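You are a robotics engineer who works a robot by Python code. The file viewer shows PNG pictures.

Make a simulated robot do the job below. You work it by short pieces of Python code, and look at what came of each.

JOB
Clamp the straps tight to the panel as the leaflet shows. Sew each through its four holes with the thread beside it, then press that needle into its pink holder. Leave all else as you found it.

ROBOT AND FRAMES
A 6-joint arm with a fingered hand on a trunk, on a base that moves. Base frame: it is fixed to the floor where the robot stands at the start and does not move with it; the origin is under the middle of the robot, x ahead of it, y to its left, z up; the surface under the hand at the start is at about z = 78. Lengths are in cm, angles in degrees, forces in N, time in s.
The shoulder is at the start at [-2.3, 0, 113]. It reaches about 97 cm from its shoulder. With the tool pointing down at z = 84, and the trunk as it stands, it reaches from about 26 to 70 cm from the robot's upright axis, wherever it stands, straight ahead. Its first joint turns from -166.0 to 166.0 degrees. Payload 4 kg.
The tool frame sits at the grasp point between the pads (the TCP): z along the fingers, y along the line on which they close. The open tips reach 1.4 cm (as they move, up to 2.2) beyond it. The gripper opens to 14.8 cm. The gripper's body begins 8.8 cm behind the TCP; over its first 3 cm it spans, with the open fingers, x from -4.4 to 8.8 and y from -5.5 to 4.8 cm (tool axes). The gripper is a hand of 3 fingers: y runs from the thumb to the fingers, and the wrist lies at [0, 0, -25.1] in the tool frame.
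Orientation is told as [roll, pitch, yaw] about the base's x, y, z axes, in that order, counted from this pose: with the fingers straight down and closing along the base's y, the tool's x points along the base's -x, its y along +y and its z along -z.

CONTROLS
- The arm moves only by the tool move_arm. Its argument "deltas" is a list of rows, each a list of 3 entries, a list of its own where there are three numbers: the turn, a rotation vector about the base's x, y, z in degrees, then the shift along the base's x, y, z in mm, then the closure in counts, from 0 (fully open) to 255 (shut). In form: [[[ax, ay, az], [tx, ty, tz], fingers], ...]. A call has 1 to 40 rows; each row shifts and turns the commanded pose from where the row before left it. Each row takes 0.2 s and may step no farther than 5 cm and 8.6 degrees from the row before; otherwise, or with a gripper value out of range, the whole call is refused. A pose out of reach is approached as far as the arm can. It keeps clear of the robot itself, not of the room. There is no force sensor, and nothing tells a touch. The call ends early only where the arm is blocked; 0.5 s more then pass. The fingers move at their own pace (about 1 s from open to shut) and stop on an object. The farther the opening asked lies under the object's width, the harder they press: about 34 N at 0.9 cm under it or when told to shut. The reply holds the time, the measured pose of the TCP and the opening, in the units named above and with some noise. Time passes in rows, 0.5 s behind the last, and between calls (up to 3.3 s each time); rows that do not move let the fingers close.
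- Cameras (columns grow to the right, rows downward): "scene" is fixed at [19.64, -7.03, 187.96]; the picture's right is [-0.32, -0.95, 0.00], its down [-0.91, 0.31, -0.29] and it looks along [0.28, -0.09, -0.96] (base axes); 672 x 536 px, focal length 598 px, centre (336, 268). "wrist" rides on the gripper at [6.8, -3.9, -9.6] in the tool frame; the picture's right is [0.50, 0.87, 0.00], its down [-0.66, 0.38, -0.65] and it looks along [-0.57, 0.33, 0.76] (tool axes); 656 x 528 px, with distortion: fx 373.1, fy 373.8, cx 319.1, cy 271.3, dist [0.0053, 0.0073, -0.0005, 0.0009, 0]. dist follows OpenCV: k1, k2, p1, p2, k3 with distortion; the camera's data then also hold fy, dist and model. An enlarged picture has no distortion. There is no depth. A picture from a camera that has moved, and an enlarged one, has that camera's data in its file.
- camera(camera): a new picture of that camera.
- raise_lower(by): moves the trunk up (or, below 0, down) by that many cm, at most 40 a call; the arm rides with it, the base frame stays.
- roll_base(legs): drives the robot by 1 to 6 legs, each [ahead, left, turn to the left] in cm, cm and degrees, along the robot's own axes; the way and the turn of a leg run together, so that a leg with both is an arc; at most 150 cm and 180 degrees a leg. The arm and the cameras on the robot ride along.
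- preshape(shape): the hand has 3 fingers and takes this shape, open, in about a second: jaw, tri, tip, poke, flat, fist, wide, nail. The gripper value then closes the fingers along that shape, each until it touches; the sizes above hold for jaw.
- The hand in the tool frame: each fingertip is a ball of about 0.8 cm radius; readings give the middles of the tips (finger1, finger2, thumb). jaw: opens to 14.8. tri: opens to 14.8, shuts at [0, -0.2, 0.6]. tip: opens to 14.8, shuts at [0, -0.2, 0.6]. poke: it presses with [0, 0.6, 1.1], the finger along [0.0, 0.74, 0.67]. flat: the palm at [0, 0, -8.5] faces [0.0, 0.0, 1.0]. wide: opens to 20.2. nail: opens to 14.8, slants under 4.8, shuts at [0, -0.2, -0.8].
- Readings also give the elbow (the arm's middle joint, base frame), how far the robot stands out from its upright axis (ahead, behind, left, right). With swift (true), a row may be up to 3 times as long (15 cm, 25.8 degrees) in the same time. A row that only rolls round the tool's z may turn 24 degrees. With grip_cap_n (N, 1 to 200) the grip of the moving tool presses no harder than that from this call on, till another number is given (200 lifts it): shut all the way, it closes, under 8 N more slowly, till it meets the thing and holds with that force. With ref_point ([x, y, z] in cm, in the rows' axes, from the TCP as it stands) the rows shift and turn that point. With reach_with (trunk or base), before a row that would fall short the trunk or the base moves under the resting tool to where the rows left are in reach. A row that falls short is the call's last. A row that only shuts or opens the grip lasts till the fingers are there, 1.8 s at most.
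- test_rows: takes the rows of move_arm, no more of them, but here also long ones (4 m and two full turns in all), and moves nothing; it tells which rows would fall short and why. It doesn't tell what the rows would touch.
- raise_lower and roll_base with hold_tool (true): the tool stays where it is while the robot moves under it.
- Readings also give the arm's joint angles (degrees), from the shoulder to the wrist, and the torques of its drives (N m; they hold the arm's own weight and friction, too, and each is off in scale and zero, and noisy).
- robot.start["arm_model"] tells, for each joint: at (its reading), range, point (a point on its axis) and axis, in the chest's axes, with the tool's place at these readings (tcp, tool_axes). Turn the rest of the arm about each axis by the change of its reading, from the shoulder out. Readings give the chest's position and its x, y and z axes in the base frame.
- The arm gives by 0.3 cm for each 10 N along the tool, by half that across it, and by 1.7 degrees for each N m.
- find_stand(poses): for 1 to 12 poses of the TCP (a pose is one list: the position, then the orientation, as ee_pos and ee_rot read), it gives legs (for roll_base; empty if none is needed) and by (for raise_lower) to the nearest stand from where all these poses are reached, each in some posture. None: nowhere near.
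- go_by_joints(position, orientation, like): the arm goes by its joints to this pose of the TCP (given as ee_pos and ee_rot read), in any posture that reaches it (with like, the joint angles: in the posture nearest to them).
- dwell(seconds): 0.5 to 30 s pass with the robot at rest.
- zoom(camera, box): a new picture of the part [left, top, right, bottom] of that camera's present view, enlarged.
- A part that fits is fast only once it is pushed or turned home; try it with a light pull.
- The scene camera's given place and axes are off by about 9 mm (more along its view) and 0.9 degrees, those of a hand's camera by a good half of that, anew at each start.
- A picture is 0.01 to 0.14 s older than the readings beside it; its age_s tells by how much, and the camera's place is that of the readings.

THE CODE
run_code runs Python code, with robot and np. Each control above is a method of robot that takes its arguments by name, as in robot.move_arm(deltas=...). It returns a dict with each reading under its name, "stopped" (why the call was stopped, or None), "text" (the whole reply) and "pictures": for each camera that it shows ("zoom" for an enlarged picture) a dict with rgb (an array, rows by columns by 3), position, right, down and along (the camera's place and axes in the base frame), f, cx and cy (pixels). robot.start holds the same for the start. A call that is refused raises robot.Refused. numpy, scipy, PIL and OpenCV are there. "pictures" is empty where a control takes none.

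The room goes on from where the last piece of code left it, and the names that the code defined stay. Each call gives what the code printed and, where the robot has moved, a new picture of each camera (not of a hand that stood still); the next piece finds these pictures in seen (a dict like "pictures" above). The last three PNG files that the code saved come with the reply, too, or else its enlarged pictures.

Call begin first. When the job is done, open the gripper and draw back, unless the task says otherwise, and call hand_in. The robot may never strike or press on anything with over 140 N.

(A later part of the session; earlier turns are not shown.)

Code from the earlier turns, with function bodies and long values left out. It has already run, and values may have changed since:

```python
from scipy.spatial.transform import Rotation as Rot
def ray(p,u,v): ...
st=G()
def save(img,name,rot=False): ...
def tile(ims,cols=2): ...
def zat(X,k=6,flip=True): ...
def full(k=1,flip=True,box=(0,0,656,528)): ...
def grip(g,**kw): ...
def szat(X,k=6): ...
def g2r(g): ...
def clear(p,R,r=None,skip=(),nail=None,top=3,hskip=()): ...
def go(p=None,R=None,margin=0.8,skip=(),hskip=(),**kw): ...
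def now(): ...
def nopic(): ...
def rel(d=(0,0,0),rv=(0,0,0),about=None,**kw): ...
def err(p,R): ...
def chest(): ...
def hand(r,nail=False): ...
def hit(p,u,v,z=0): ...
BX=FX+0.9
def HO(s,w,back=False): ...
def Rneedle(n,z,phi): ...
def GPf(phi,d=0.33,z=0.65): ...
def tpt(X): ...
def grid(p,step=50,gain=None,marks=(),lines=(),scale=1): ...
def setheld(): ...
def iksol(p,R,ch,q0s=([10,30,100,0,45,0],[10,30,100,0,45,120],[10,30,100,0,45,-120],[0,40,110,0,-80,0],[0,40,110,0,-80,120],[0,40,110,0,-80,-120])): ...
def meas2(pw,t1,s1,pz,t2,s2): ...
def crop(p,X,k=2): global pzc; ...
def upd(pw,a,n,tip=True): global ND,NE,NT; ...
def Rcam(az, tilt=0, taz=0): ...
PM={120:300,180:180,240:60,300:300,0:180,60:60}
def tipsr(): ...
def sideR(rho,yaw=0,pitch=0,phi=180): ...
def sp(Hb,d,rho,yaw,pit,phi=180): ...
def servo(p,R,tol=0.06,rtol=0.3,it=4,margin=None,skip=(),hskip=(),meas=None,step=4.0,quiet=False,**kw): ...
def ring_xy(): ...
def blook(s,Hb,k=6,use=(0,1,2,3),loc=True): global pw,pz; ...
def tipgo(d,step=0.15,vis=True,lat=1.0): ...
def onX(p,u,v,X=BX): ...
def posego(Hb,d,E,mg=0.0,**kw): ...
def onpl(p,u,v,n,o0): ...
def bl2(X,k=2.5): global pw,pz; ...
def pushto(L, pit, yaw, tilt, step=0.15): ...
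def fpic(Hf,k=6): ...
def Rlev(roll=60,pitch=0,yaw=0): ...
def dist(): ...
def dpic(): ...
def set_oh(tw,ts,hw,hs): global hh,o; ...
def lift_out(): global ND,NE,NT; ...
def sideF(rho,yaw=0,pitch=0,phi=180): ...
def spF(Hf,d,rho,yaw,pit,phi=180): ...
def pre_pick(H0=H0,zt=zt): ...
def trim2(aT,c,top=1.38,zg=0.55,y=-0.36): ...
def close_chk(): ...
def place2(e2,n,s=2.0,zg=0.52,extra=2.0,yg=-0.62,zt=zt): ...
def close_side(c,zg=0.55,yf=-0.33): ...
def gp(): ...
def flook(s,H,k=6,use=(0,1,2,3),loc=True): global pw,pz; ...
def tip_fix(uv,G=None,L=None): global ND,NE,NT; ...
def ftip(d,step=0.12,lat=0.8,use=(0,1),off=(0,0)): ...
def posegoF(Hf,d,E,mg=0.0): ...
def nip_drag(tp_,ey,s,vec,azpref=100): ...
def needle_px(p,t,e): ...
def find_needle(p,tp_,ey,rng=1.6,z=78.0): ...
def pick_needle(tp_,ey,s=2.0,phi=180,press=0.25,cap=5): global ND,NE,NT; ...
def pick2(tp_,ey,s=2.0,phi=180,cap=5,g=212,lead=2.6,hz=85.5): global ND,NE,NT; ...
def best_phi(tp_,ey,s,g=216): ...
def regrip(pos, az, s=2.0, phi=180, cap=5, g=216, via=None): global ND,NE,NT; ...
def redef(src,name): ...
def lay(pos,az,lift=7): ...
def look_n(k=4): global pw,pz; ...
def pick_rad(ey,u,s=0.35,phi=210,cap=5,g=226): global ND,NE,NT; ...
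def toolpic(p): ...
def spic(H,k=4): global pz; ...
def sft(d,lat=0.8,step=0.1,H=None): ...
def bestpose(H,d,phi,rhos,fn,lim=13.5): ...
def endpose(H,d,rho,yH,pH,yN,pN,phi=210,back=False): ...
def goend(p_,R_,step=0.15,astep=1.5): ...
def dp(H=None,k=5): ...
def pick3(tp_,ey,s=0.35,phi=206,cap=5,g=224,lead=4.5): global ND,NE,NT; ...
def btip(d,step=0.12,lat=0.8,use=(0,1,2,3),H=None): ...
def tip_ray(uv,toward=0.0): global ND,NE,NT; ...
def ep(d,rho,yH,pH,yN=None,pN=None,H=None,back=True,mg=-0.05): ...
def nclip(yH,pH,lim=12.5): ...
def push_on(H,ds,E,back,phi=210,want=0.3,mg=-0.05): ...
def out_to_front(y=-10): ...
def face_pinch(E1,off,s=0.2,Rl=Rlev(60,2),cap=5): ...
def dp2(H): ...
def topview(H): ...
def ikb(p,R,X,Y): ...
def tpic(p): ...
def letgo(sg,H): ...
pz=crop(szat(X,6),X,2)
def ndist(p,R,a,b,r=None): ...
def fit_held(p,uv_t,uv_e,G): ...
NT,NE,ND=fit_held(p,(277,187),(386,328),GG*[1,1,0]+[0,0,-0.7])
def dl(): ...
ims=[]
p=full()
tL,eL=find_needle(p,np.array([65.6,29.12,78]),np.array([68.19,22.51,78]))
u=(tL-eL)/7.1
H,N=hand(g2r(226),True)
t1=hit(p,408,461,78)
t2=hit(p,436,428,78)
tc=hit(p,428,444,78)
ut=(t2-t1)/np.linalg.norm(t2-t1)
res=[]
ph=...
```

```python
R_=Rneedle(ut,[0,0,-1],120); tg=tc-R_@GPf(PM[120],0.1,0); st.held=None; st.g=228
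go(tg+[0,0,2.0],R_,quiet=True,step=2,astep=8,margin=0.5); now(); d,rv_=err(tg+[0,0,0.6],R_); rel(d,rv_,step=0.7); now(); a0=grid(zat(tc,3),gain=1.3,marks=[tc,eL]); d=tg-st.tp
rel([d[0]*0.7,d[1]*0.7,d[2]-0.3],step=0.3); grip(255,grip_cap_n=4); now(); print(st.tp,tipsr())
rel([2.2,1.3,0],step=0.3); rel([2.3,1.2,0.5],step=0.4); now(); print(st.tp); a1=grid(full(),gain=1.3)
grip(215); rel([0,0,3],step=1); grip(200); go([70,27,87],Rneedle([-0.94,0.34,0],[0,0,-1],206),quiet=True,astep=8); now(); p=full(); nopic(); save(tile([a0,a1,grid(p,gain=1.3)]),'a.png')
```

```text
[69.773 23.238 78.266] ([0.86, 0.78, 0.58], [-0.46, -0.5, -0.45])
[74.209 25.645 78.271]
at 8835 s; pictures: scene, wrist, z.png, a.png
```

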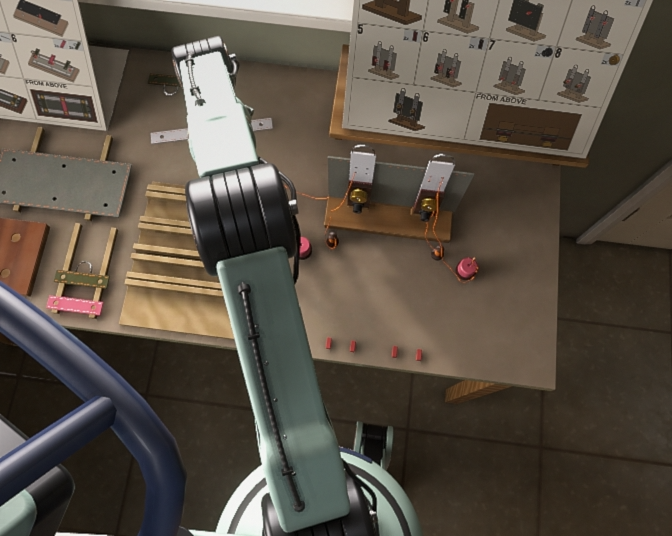

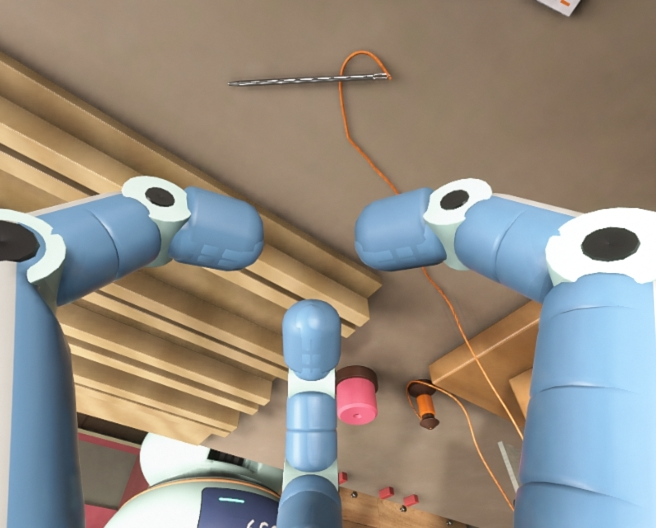

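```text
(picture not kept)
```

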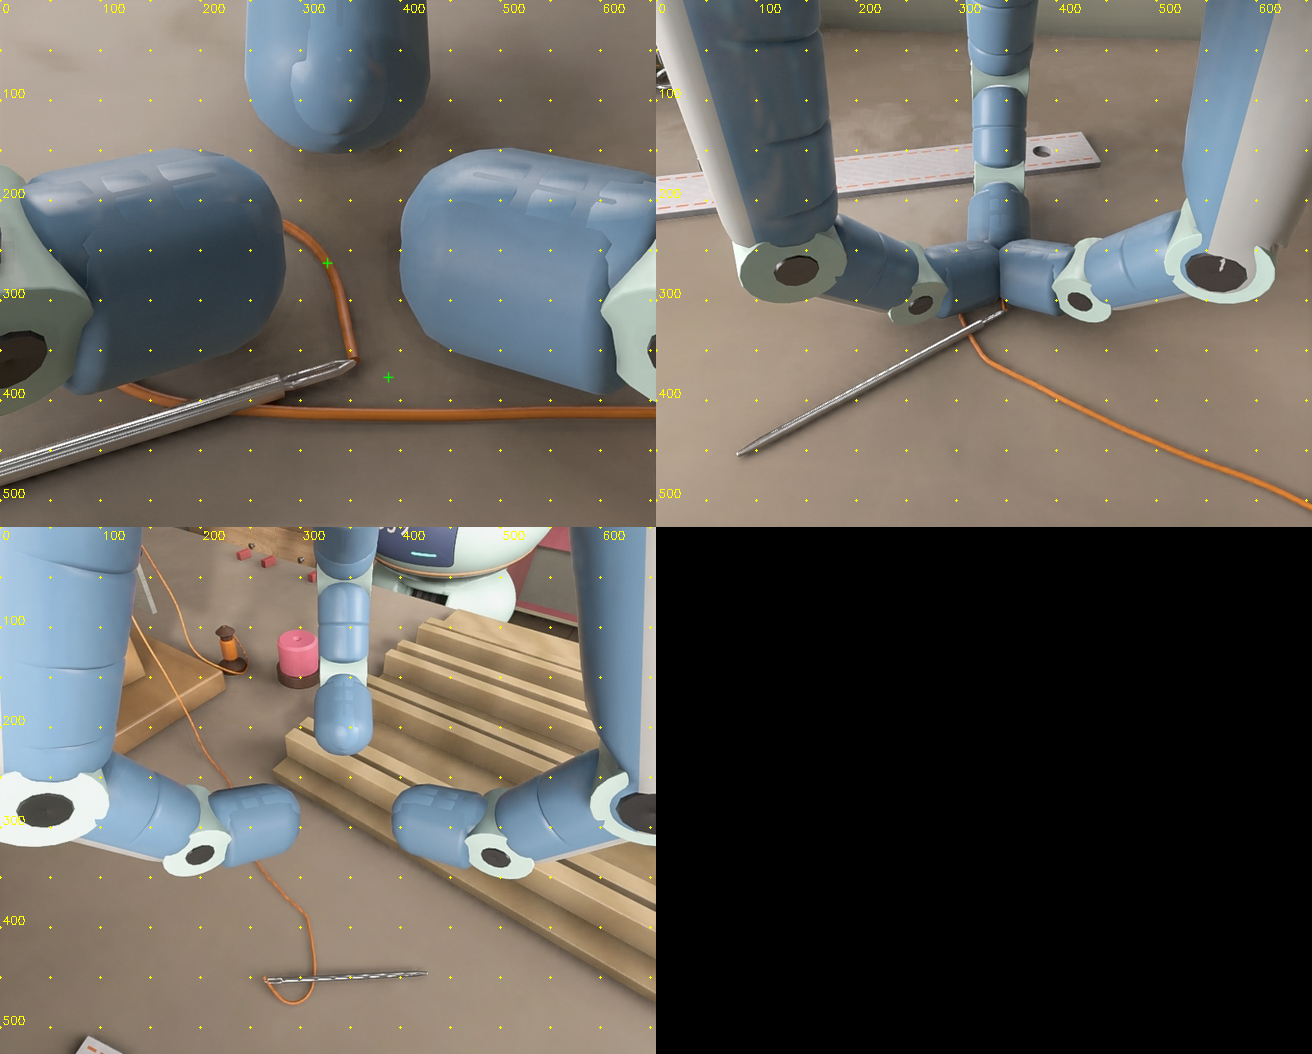

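```python
tL,eL=find_needle(p,hit(p,427,446,78),hit(p,266,453,78)); ph=best_phi(tL,eL,3.6,g=220); print(ph)
ims=pick2(tL,eL,s=3.6,phi=ph,g=220); print(st.last['joint angles'],st.tp)
nopic(); save(tile(ims),'a.png')
```

```text
needle tip [70.   31.71 78.  ] eye [74.41 26.15 78.  ] score 27.2
240
needle tip [69.54 31.19 78.  ] eye [74.22 25.85 78.  ] score 27.4
needle tip [69.59 31.15 78.  ] eye [74.46 25.98 78.  ] score 27.4
v [0.053 0.05  0.   ]
(3.06, 'rack', 'f21')
[72.66 29.11 78.11] [0.37 0.23 0.11] ([0.73, 0.78, 0.61], [-0.81, -0.84, -0.75])
([0.9, 0.77, 0.71], [-0.77, -0.86, -0.8])
[-21.7, 56.6, 0.0, 56.7, -3.7, 58.7, 102.1] [72.486 28.935 83.231]
at 8848 s; pictures: scene, wrist, z.png, a.png
```

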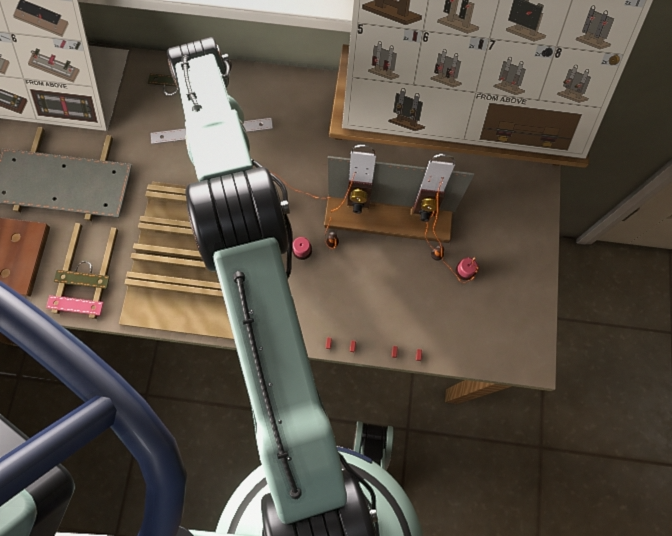

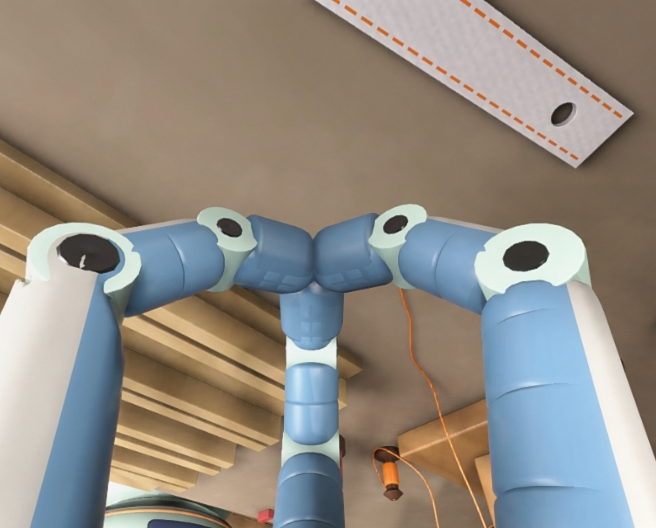

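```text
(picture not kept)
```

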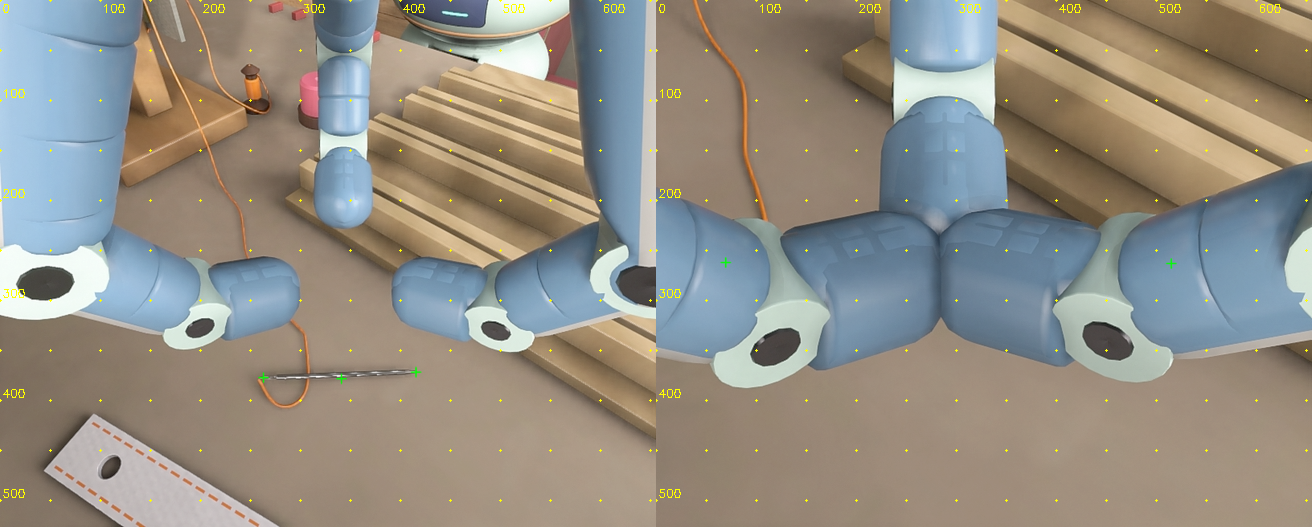

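```python
rel([0,2,3],step=1)
tL,eL=lay([72.2,28.0],110); print(tL,eL,st.last['joint angles'])
grip(200); go([71,29,86.5],quiet=True); now(); p=full(); nopic(); save(grid(p,gain=1.3,marks=[tL,eL]),'a.png'); tL,eL=find_needle(p,tL,eL)
```

```text
[69.753 34.702 78.   ] [72.195 28.036 78.   ] [-24.1, 54.3, 0.0, 57.9, -4.0, 60.0, 127.8]
needle tip [69.41 34.51 78.  ] eye [72.17 27.97 78.  ] score 28.8
at 8860 s; pictures: scene, wrist, z.png, a.png
```

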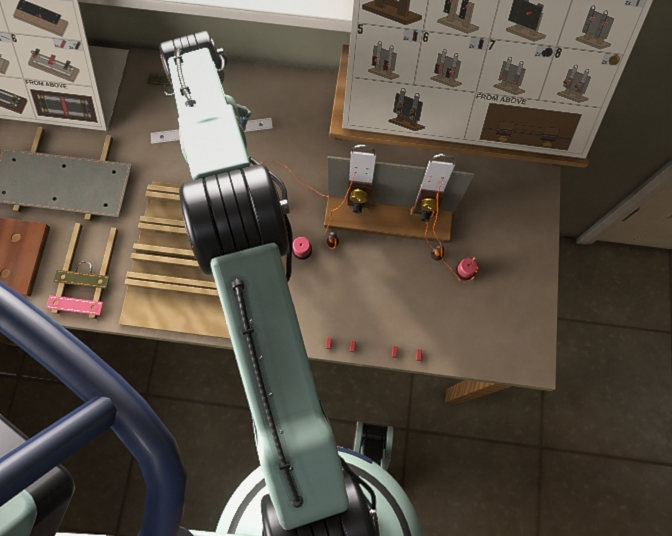

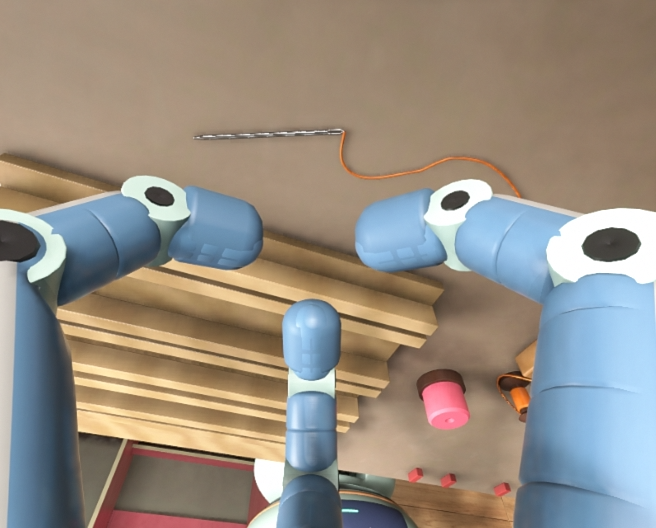

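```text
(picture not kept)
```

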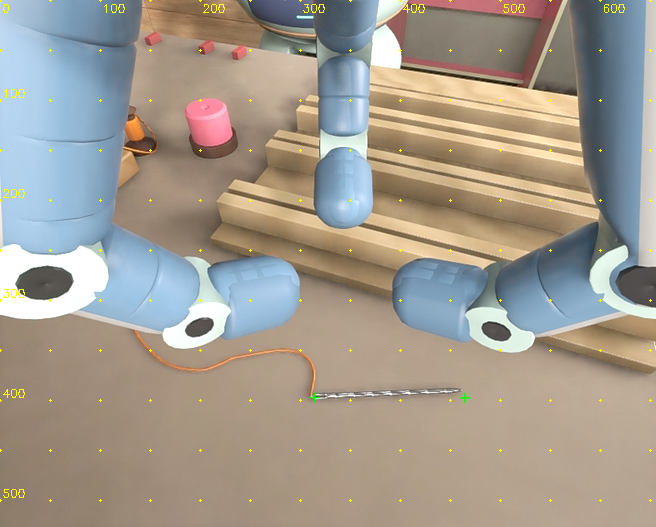

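```python
ims=pick3(tL,eL,s=0.42,phi=202); print(st.last['joint angles']); nopic(); save(tile(ims[1:]),'a.png')
```

```text
needle tip [69.34 34.63 78.  ] eye [72.1  28.09 78.  ] score 28.0
needle tip [69.33 34.69 78.  ] eye [72.09 28.15 78.  ] score 29.0
v [0.008 0.003 0.   ]
(1.72, 'rails', 'f21')
[0.09 0.11 0.04]
([0.82, 0.78, 0.73], [-0.79, -0.72, -0.75])
[-21.6, 56.1, 0.0, 59.2, -3.7, 56.8, 160.7]
at 8876 s; pictures: scene, wrist, z.png, a.png
```

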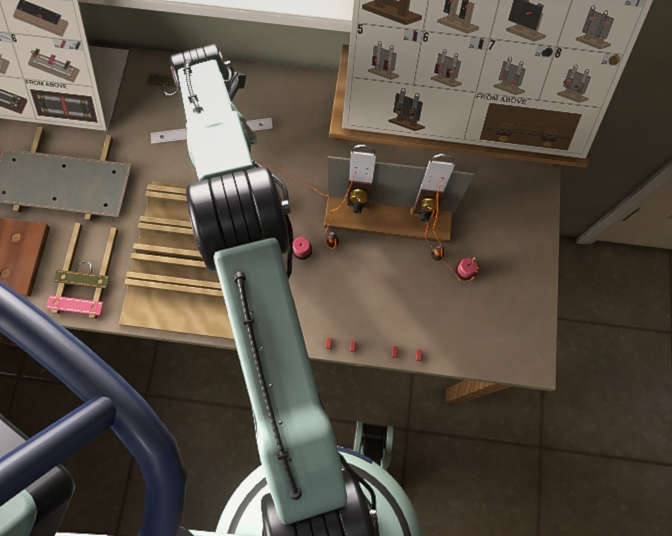

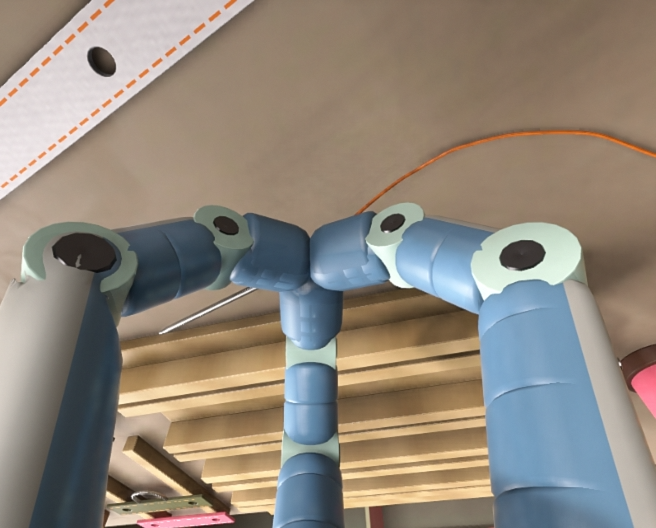

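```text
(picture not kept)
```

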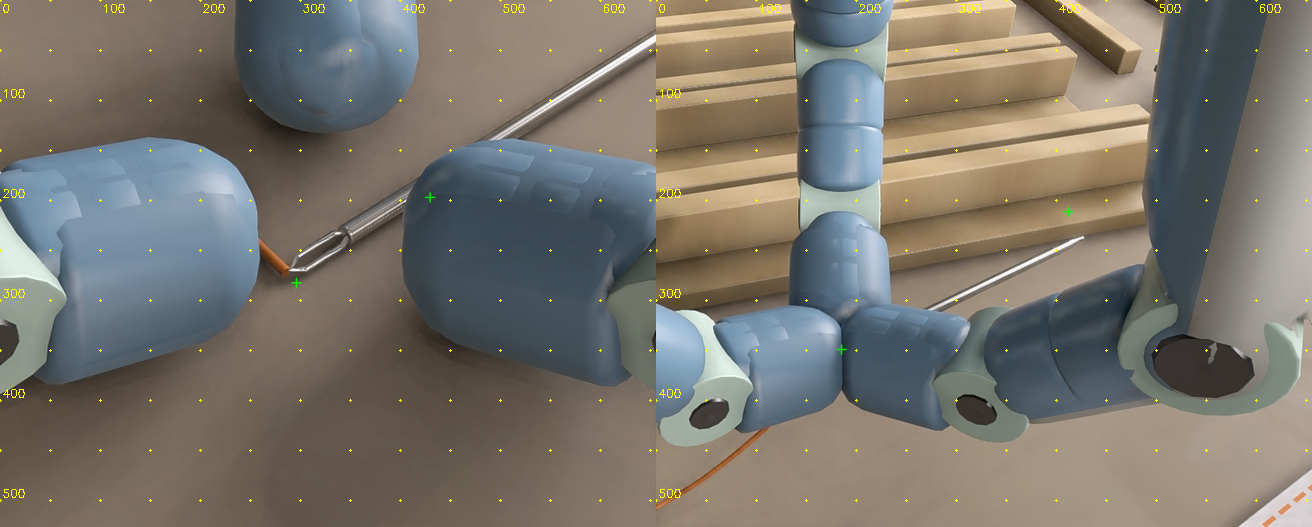

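```python
pw=zat(tpt(NT-ND*3),1.6); tip_fix((428,237),G=np.array([-0.3,-0.15,-0.35]),L=6.6)
Hb=HO('L','LI',True)
for rho in (-30,-15,0,10,20,30):
    print(rho,[clear(*sp(Hb,d,rho,0,-4,210),top=1,hskip=('held',))[0] for d in (-0.8,1.5)])
go([69,22,90],sideR(0,0,0,210)[0],quiet=True,step=1.5,astep=7); go([67,15,97],sideR(-40,0,0,210)[0],quiet=True,step=1.5,astep=6); robot.dwell(seconds=0.5); now(); print(st.last['joint angles']); look_n(3)
```

```text
NT [-6.12 -3.24  0.03] ND [-0.882 -0.469  0.057] G [-0.3  -0.15 -0.35]
-30 [(-0.3, 'leaflet', 'f11'), (1.59, 'SL', 'palm')]
-15 [(-0.18, 'leaflet', 'f11'), (1.16, 'SL', 'palm')]
0 [(-0.17, 'leaflet', 'f11'), (1.17, 'SL', 'palm')]
10 [(-0.22, 'leaflet', 'f11'), (1.22, 'SL', 'palm')]
20 [(-0.33, 'leaflet', 'f11'), (1.62, 'SL', 'palm')]
30 [(-0.48, 'leaflet', 'f11'), (1.56, 'leaflet', 'f11')]
[-25.3, 45.5, 0.0, 65.8, -36.4, 87.0, 102.0]
at 8882 s; pictures: scene, wrist, z.png, a.png
```

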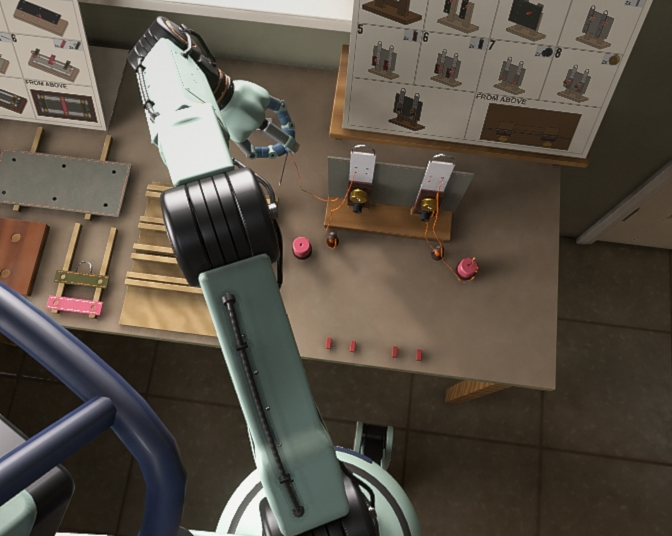

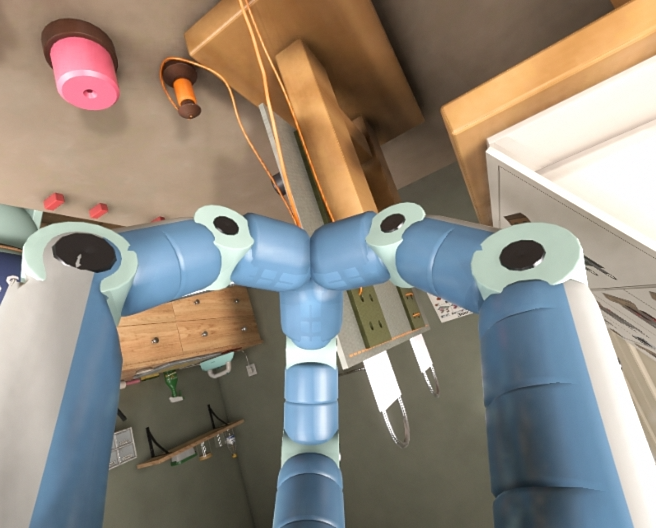

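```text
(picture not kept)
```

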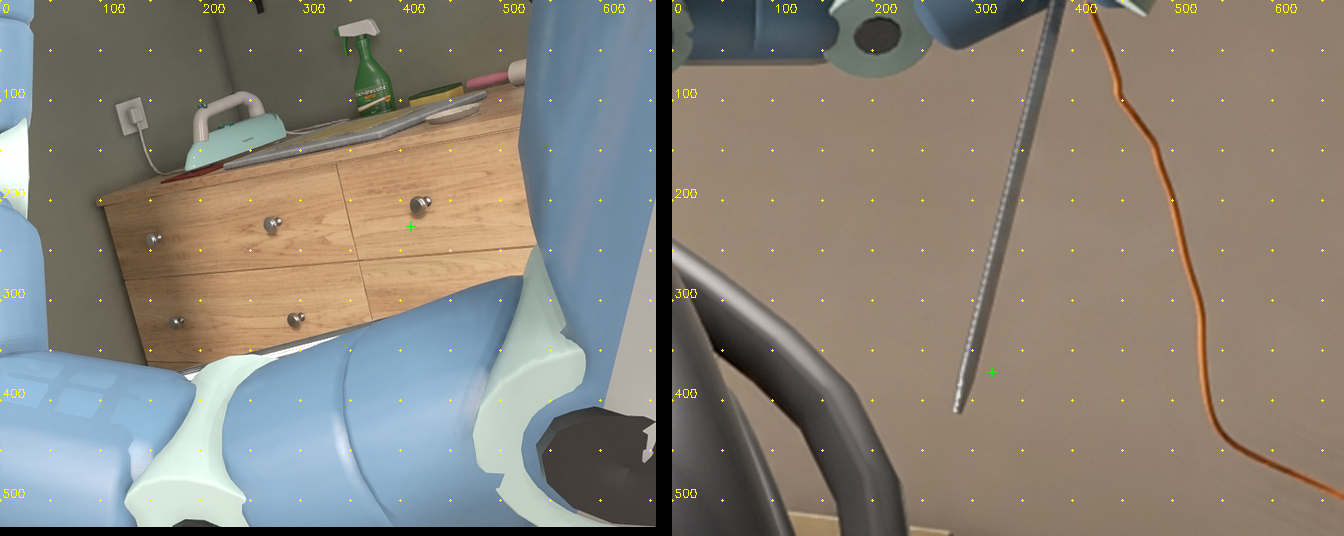

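```python
qA=toolpic(pz); uvA=((286,412),(384,5))
go([67,22,99],sideR(35,0,0,210)[0],quiet=True,step=1.0,astep=3); robot.dwell(seconds=1); now(); print(st.last['joint angles'],tipsr()); X=tpt(NT-ND*2.5); pw=zat(X,2); pz=crop(szat(X,6),X,1); mk=[tpt(NT),tpt(NE)]; nopic(); save(tile([grid(pw,gain=1.3,marks=mk),grid(pz,gain=1.3,marks=mk)]),'a.png')
```

```text
[-3.4, 32.0, 0.0, 84.4, 40.4, 62.3, 44.6] ([0.82, 0.78, 0.73], [-0.79, -0.72, -0.75])
at 8889 s; pictures: scene, wrist, z.png, a.png
```

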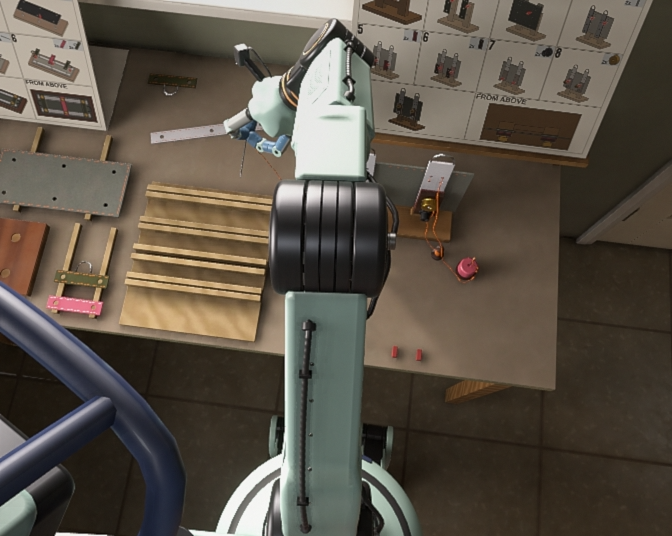

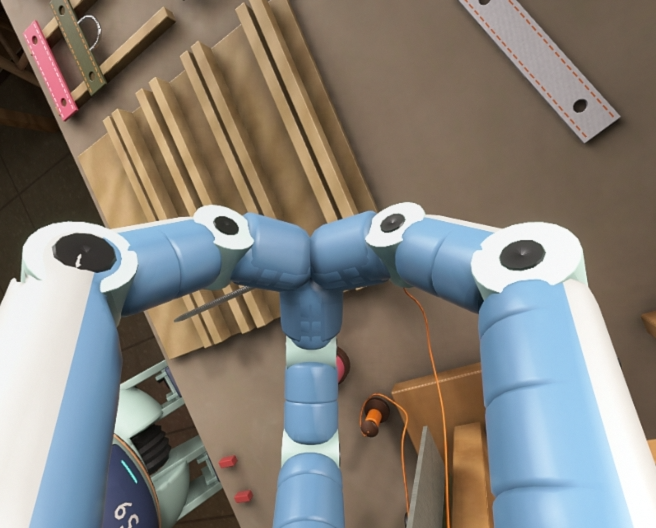

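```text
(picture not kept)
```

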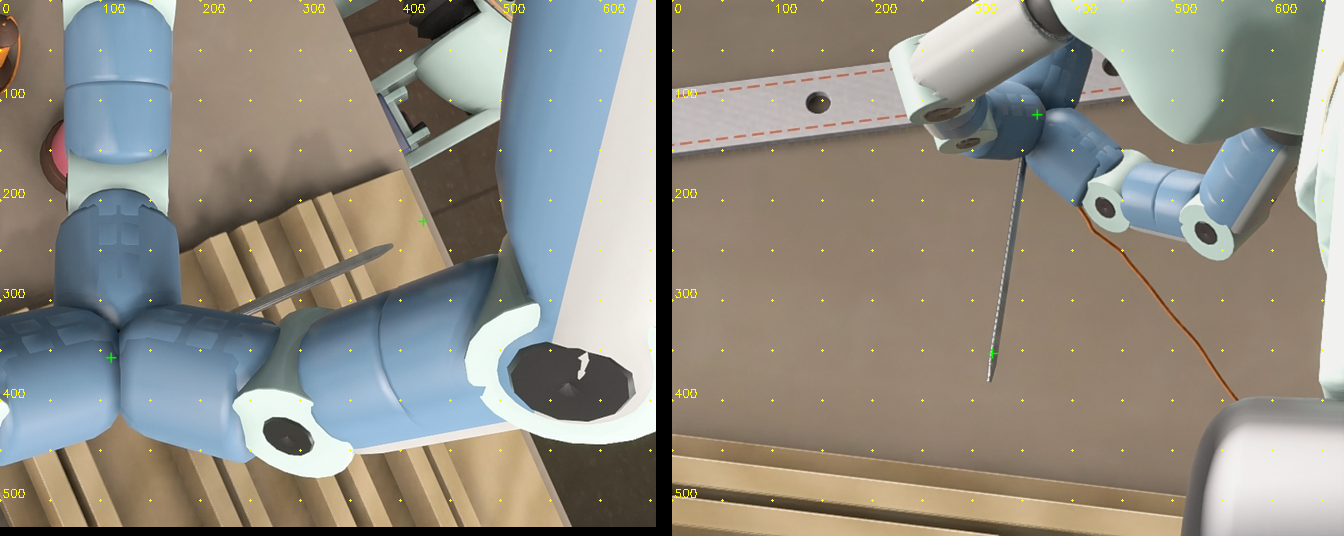

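```python
a,n=meas2(pw,(392,246),(250,309),pz,(318,382),(350,162)); upd(pw,a,n); print(NT,NE,ND)
ims=[]
for i in range(3):
    if i==2: grip(255,grip_cap_n=9)
    robot.dwell(seconds=3); now(); ims.append(grid(zat(tpt(NT-ND*1.0),5),gain=1.3,marks=[tpt(NT)])[100:430,110:550]); print(tipsr())
nopic(); save(tile(ims,3),'a.png')
```

```text
end [60.015 21.851 98.216] [0.012, 0.012] dir [-0.982 -0.001 -0.189] | tool [-6.57 -2.86  1.17] [-0.908 -0.36   0.215]
[-6.571 -2.858  1.17 ] [-0.124 -0.303 -0.353] [-0.908 -0.36   0.215]
([0.82, 0.78, 0.73], [-0.79, -0.72, -0.75])
([0.82, 0.78, 0.73], [-0.79, -0.72, -0.75])
([0.82, 0.65, 0.57], [-0.79, -0.79, -0.69])
at 8900 s; pictures: scene, wrist, z.png, a.png
```

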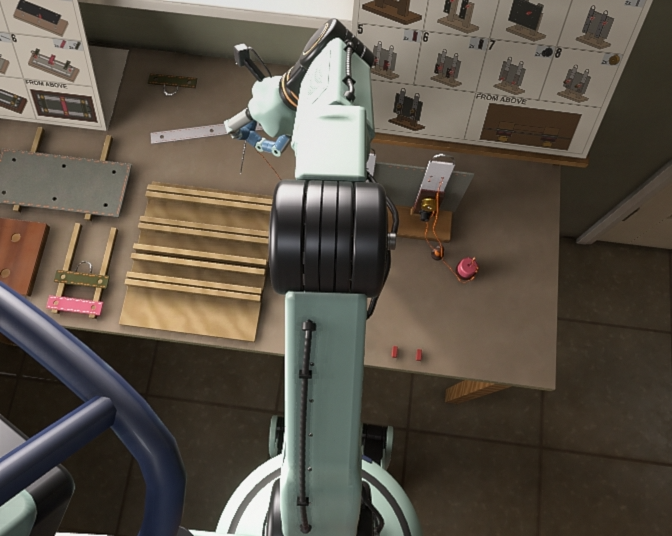

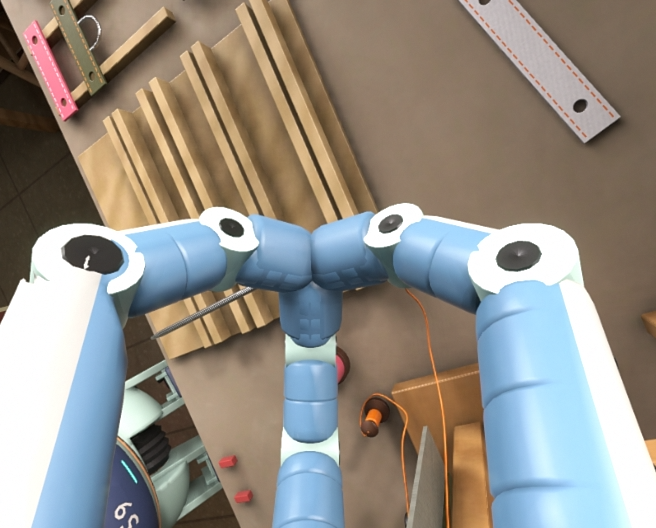

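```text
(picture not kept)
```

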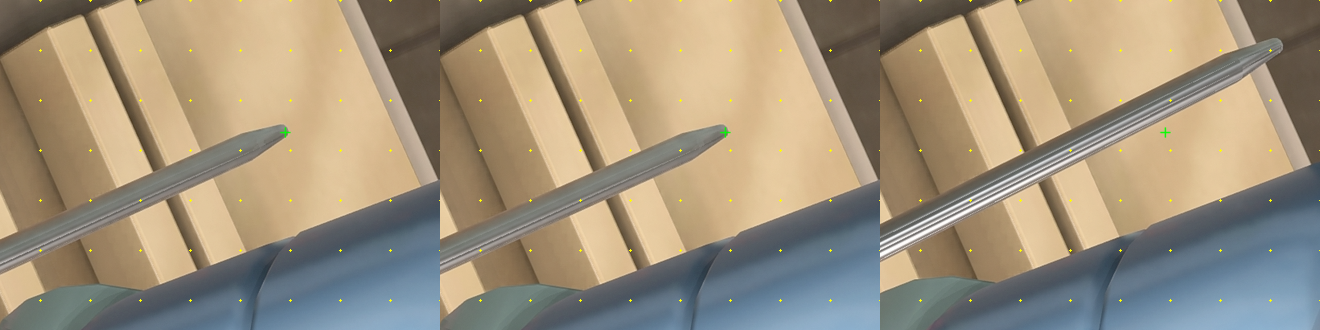

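```python
now(); X=tpt(NT-ND*2.0); pw=zat(X,3); pz=crop(szat(X,6),X,2); nopic(); save(tile([grid(pw,gain=1.3),grid(pz,gain=1.3)]),'a.png')
```

```text
at 8900 s; pictures: scene, wrist, z.png, a.png
```

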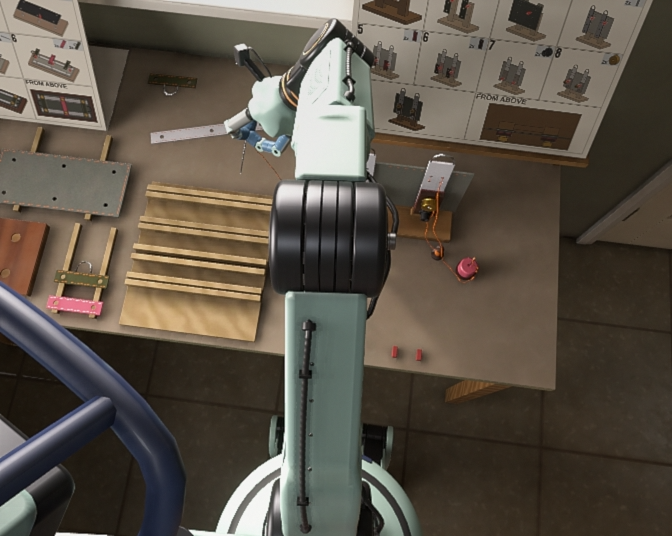

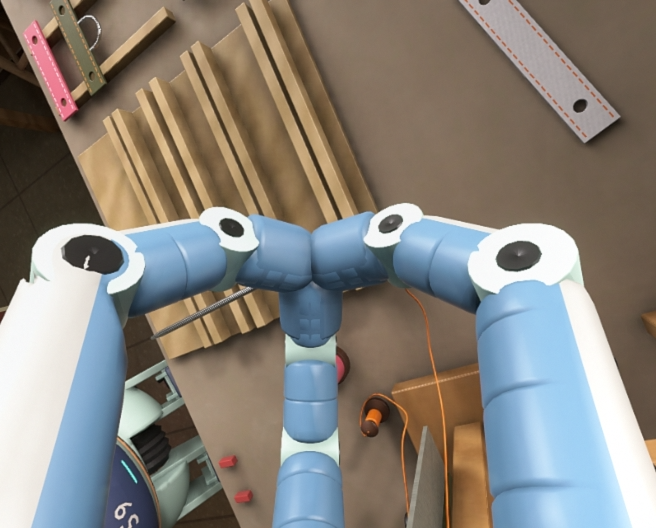

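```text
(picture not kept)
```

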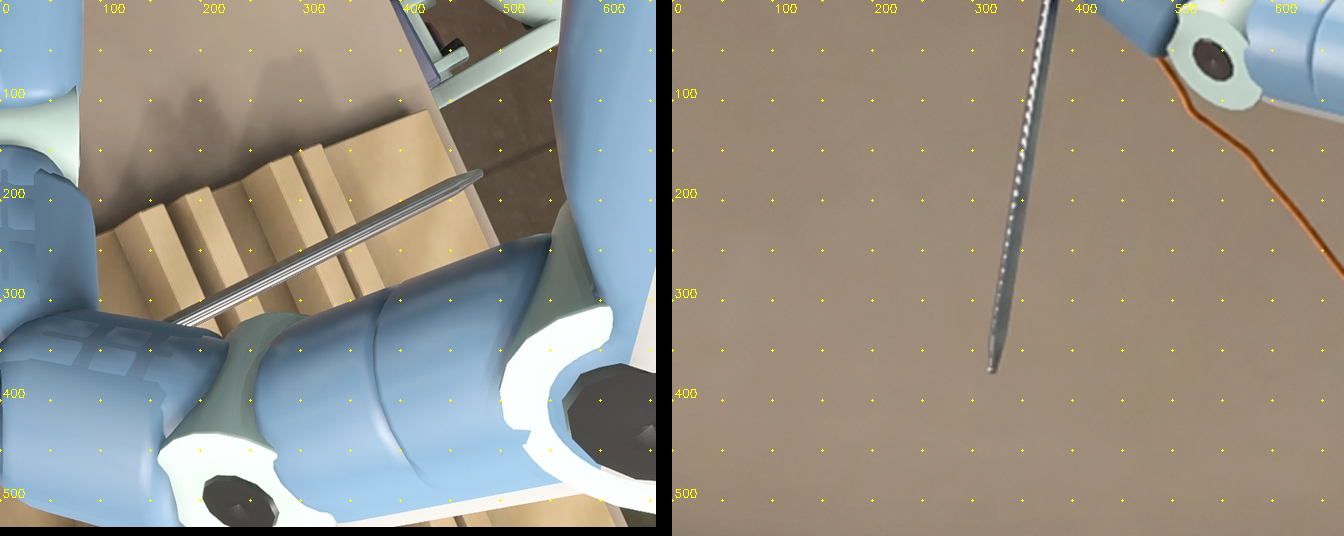

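```python
a,n=meas2(pw,(482,173),(185,321),pz,(320,374),(379,5)); upd(pw,a,n); print(NT,NE,ND)
def bsearch(H,d=-0.6,rhos=(0,10,20)):
    res=[(clear(*sp(H,d,rho,y,p,210),top=1,hskip=('held',))[0],rho,y,p) for rho in rhos for y in (-8,-4,0,4,8) for p in (-10,-7,-4,0)]
    res.sort(key=lambda r:-(min(r[0][0],0.5)-0.01*np.hypot(r[2],r[3]))); print(*res[:8],sep='\n')
bsearch(Hb)
```

```text
end [60.001 21.6   99.606] [0.003, 0.003] dir [-0.996 -0.044  0.079] | tool [-6.37 -3.43 -0.11] [-0.878 -0.478 -0.028]
[-6.372 -3.431 -0.106] [-0.139 -0.036  0.089] [-0.878 -0.478 -0.028]
((0.5, 'leaflet', 'f11'), 0, 4, -4)
((0.99, 'leaflet', 'f11'), 0, 0, -7)
((0.92, 'leaflet', 'f11'), 10, 0, -7)
((0.79, 'leaflet', 'f11'), 20, 0, -7)
((1.0, 'leaflet', 'f11'), 0, -4, -7)
((1.04, 'leaflet', 'f11'), 0, 4, -7)
((0.98, 'leaflet', 'f11'), 10, -4, -7)
((0.92, 'leaflet', 'f11'), 10, 4, -7)
at 8900 s; pictures: none, as the robot has not moved
```

```python
E=(10,0,-7); p_,R_=sp(Hb,-0.8,*E,210)
go(p_+[-0.3,13,2.5],R_,quiet=True,step=1.2,astep=4); go(p_+[0.1,0,2.0],R_,quiet=True,step=1.0,margin=0.3); servo(p_,R_,it=2,step=0.5); print(st.last['joint angles'],tipsr()); blook('L',Hb,k=5,use=(0,1,3))
```

```text
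servo 2 at [72.61  1.94 98.78] err [-0.12 -0.11 -0.09] [-0.07 -0.2  -0.06] w 0.0
[6.9, 29.7, 0.0, 82.0, 14.8, 53.0, 48.0] ([0.82, 0.65, 0.57], [-0.79, -0.79, -0.69])
holeloc [-0.064 -0.118  0.041] score 0.008 (3, 17)
tip-hole [ 0.84 -0.01  0.29]
at 8909 s; pictures: scene, wrist, z.png, a.png
```

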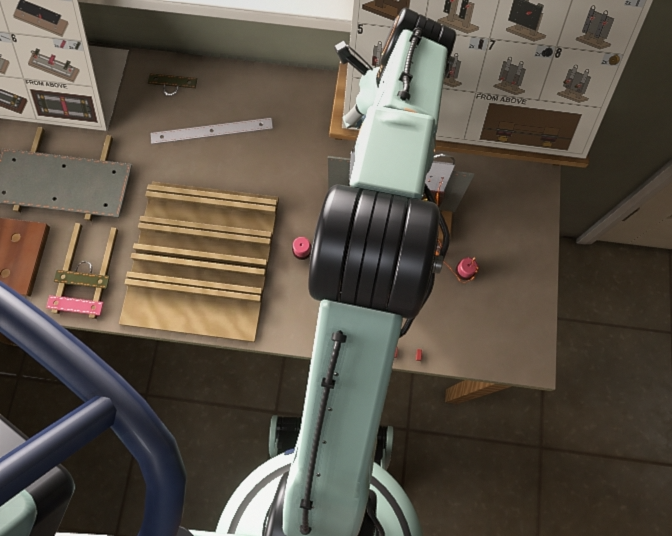

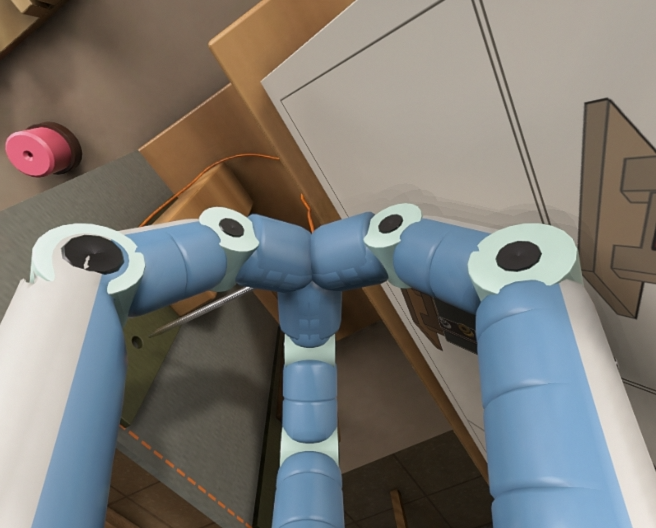

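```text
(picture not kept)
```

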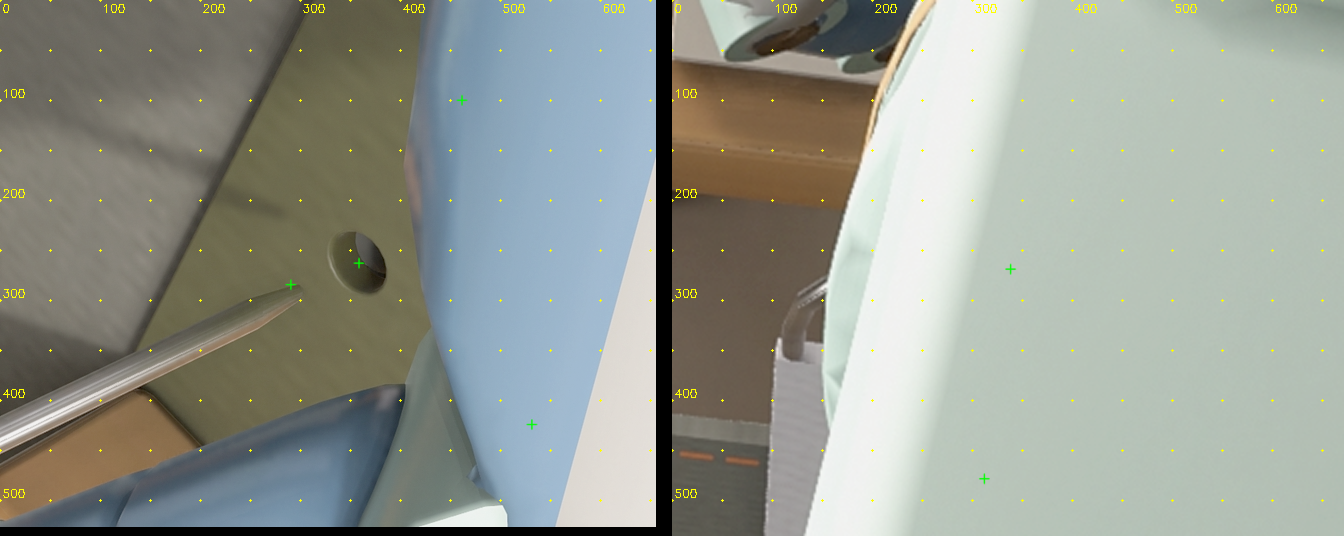

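```python
tip_ray((300,289)); ims=[btip(d,use=(3,)) for d in (-0.4,-0.15,0.1,0.35)]; nopic(); save(tile(ims,4),'a.png')
```

```text
[-6.36 -3.51 -0.1 ]
d -0.4 [ 0.28 -0.08  0.07] [ 0.01 -0.08  0.02] ([0.82, 0.65, 0.57], [-0.79, -0.79, -0.69])
d -0.15 [0.2  0.02 0.1 ] [ 0.01 -0.03 -0.02] ([0.82, 0.65, 0.57], [-0.79, -0.79, -0.69])
d 0.1 [-0.12 -0.02 -0.07] [-0.   -0.06  0.  ] ([0.82, 0.65, 0.57], [-0.79, -0.79, -0.69])
d 0.35 [-0.31 -0.06  0.05] [-0.01 -0.1   0.07] ([0.6, 0.5, 0.56], [-0.86, -0.81, -0.86])
at 8914 s; pictures: scene, wrist, z.png, a.png
```

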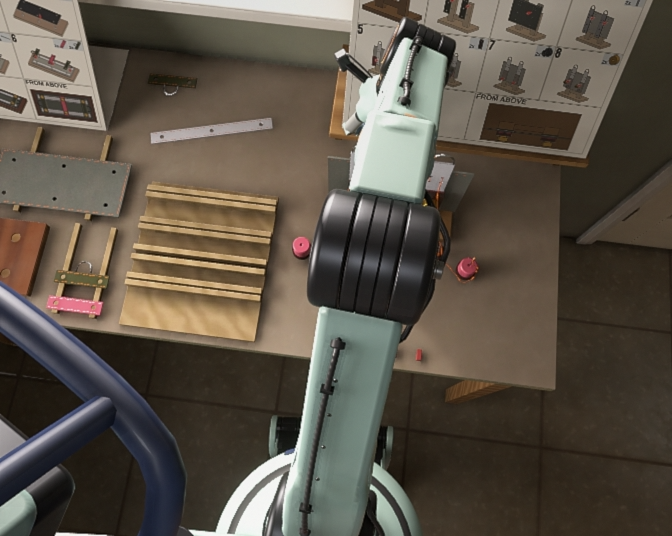

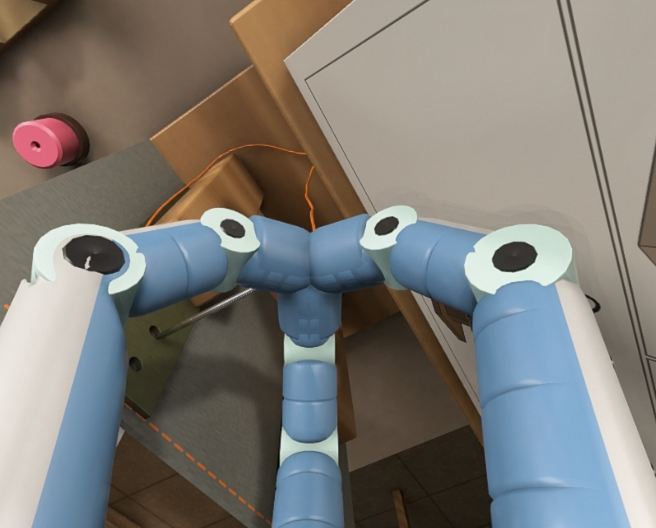

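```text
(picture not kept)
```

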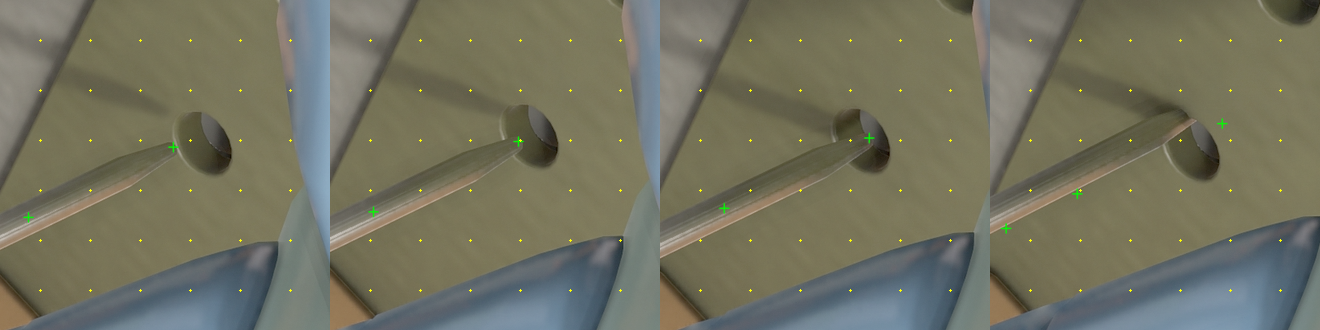

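```python
rel([0.45,0,0.03],step=0.1); robot.dwell(seconds=0.7); now(); print(tipsr()); blook('L',Hb,k=4,use=(3,)); save(tile([grid(pw,gain=1.5,marks=[pw['tp']+pw['tR']@v for v in (NT,NT-ND*2,NT-ND*4)]),grid(full(),gain=1.3)]),'a.png')
```

```text
([0.6, 0.5, 0.56], [-0.86, -0.81, -0.86])
holeloc [ 0.009 -0.072  0.02 ] score 0.109 (7, 6)
tip-hole [0.18 0.02 0.1 ]
at 8917 s; pictures: scene, wrist, z.png, a.png
```

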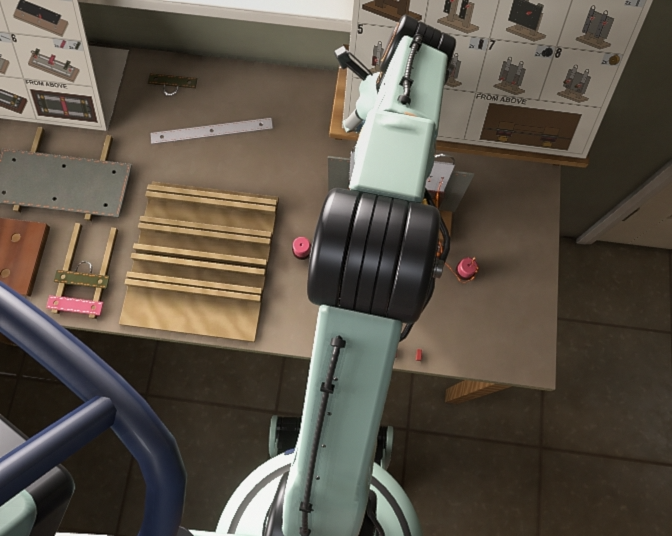

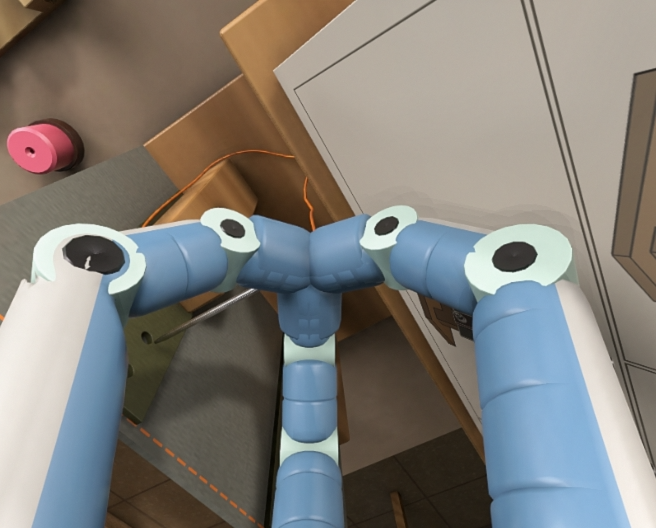

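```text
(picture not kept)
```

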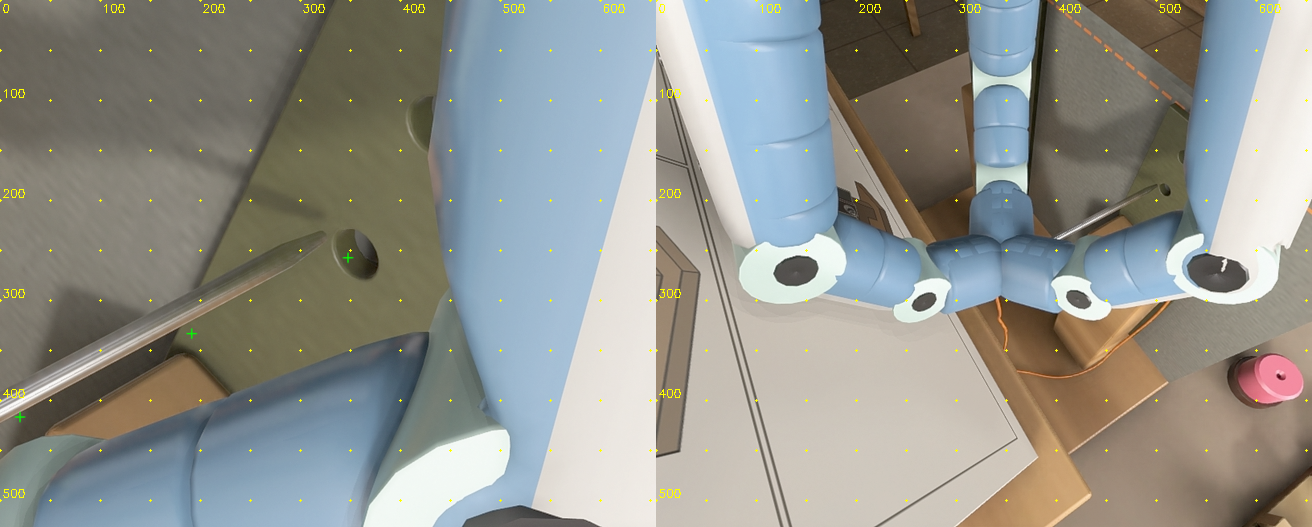

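```python
o_,d_=ray(pw,326,234); t=o_+d_*(BX+0.44-o_[0])/d_[0]; print(t-Hb); NTn=pw['tR'].T@(t-pw['tp']); print(NTn,NT)
o_,d_=ray(pw,10,405); o_=pw['tR'].T@(o_-pw['tp']); d_=pw['tR'].T@d_; g0=NT-ND*4.2; g1=o_+d_*((g0-o_)@d_); print(g0,g1)
assert np.linalg.norm(NTn-NT)<0.7
NT=NTn; ND=(NT-g1)/np.linalg.norm(NT-g1); NE=NT-7.1*ND; setheld(); print(ND,NE)
ims=[btip(d,use=(3,)) for d in (-0.4,-0.15,0.1,0.35)]; nopic(); save(tile(ims,4),'a.png')
```

```text
[ 0.44  -0.162  0.438]
[-6.156 -3.249 -0.413] [-6.364 -3.508 -0.096]
[-2.699 -1.46   0.013] [-2.83  -1.463 -0.123]
[-0.878 -0.472 -0.077] [0.081 0.1   0.131]
d -0.4 [ 0.32  0.04 -0.02] [-0.06 -0.1   0.05] ([0.6, 0.5, 0.56], [-0.86, -0.81, -0.86])
d -0.15 [ 0.16 -0.01  0.12] [-0.06 -0.04  0.01] ([0.6, 0.5, 0.56], [-0.86, -0.81, -0.86])
d 0.1 [-0.11 -0.05 -0.  ] [ 0.06 -0.12  0.01] ([0.6, 0.5, 0.56], [-0.86, -0.81, -0.86])
d 0.35 [-0.32 -0.02  0.03] [-0.05 -0.13  0.05] ([0.6, 0.5, 0.56], [-0.86, -0.81, -0.86])
at 8923 s; pictures: scene, wrist, z.png, a.png
```

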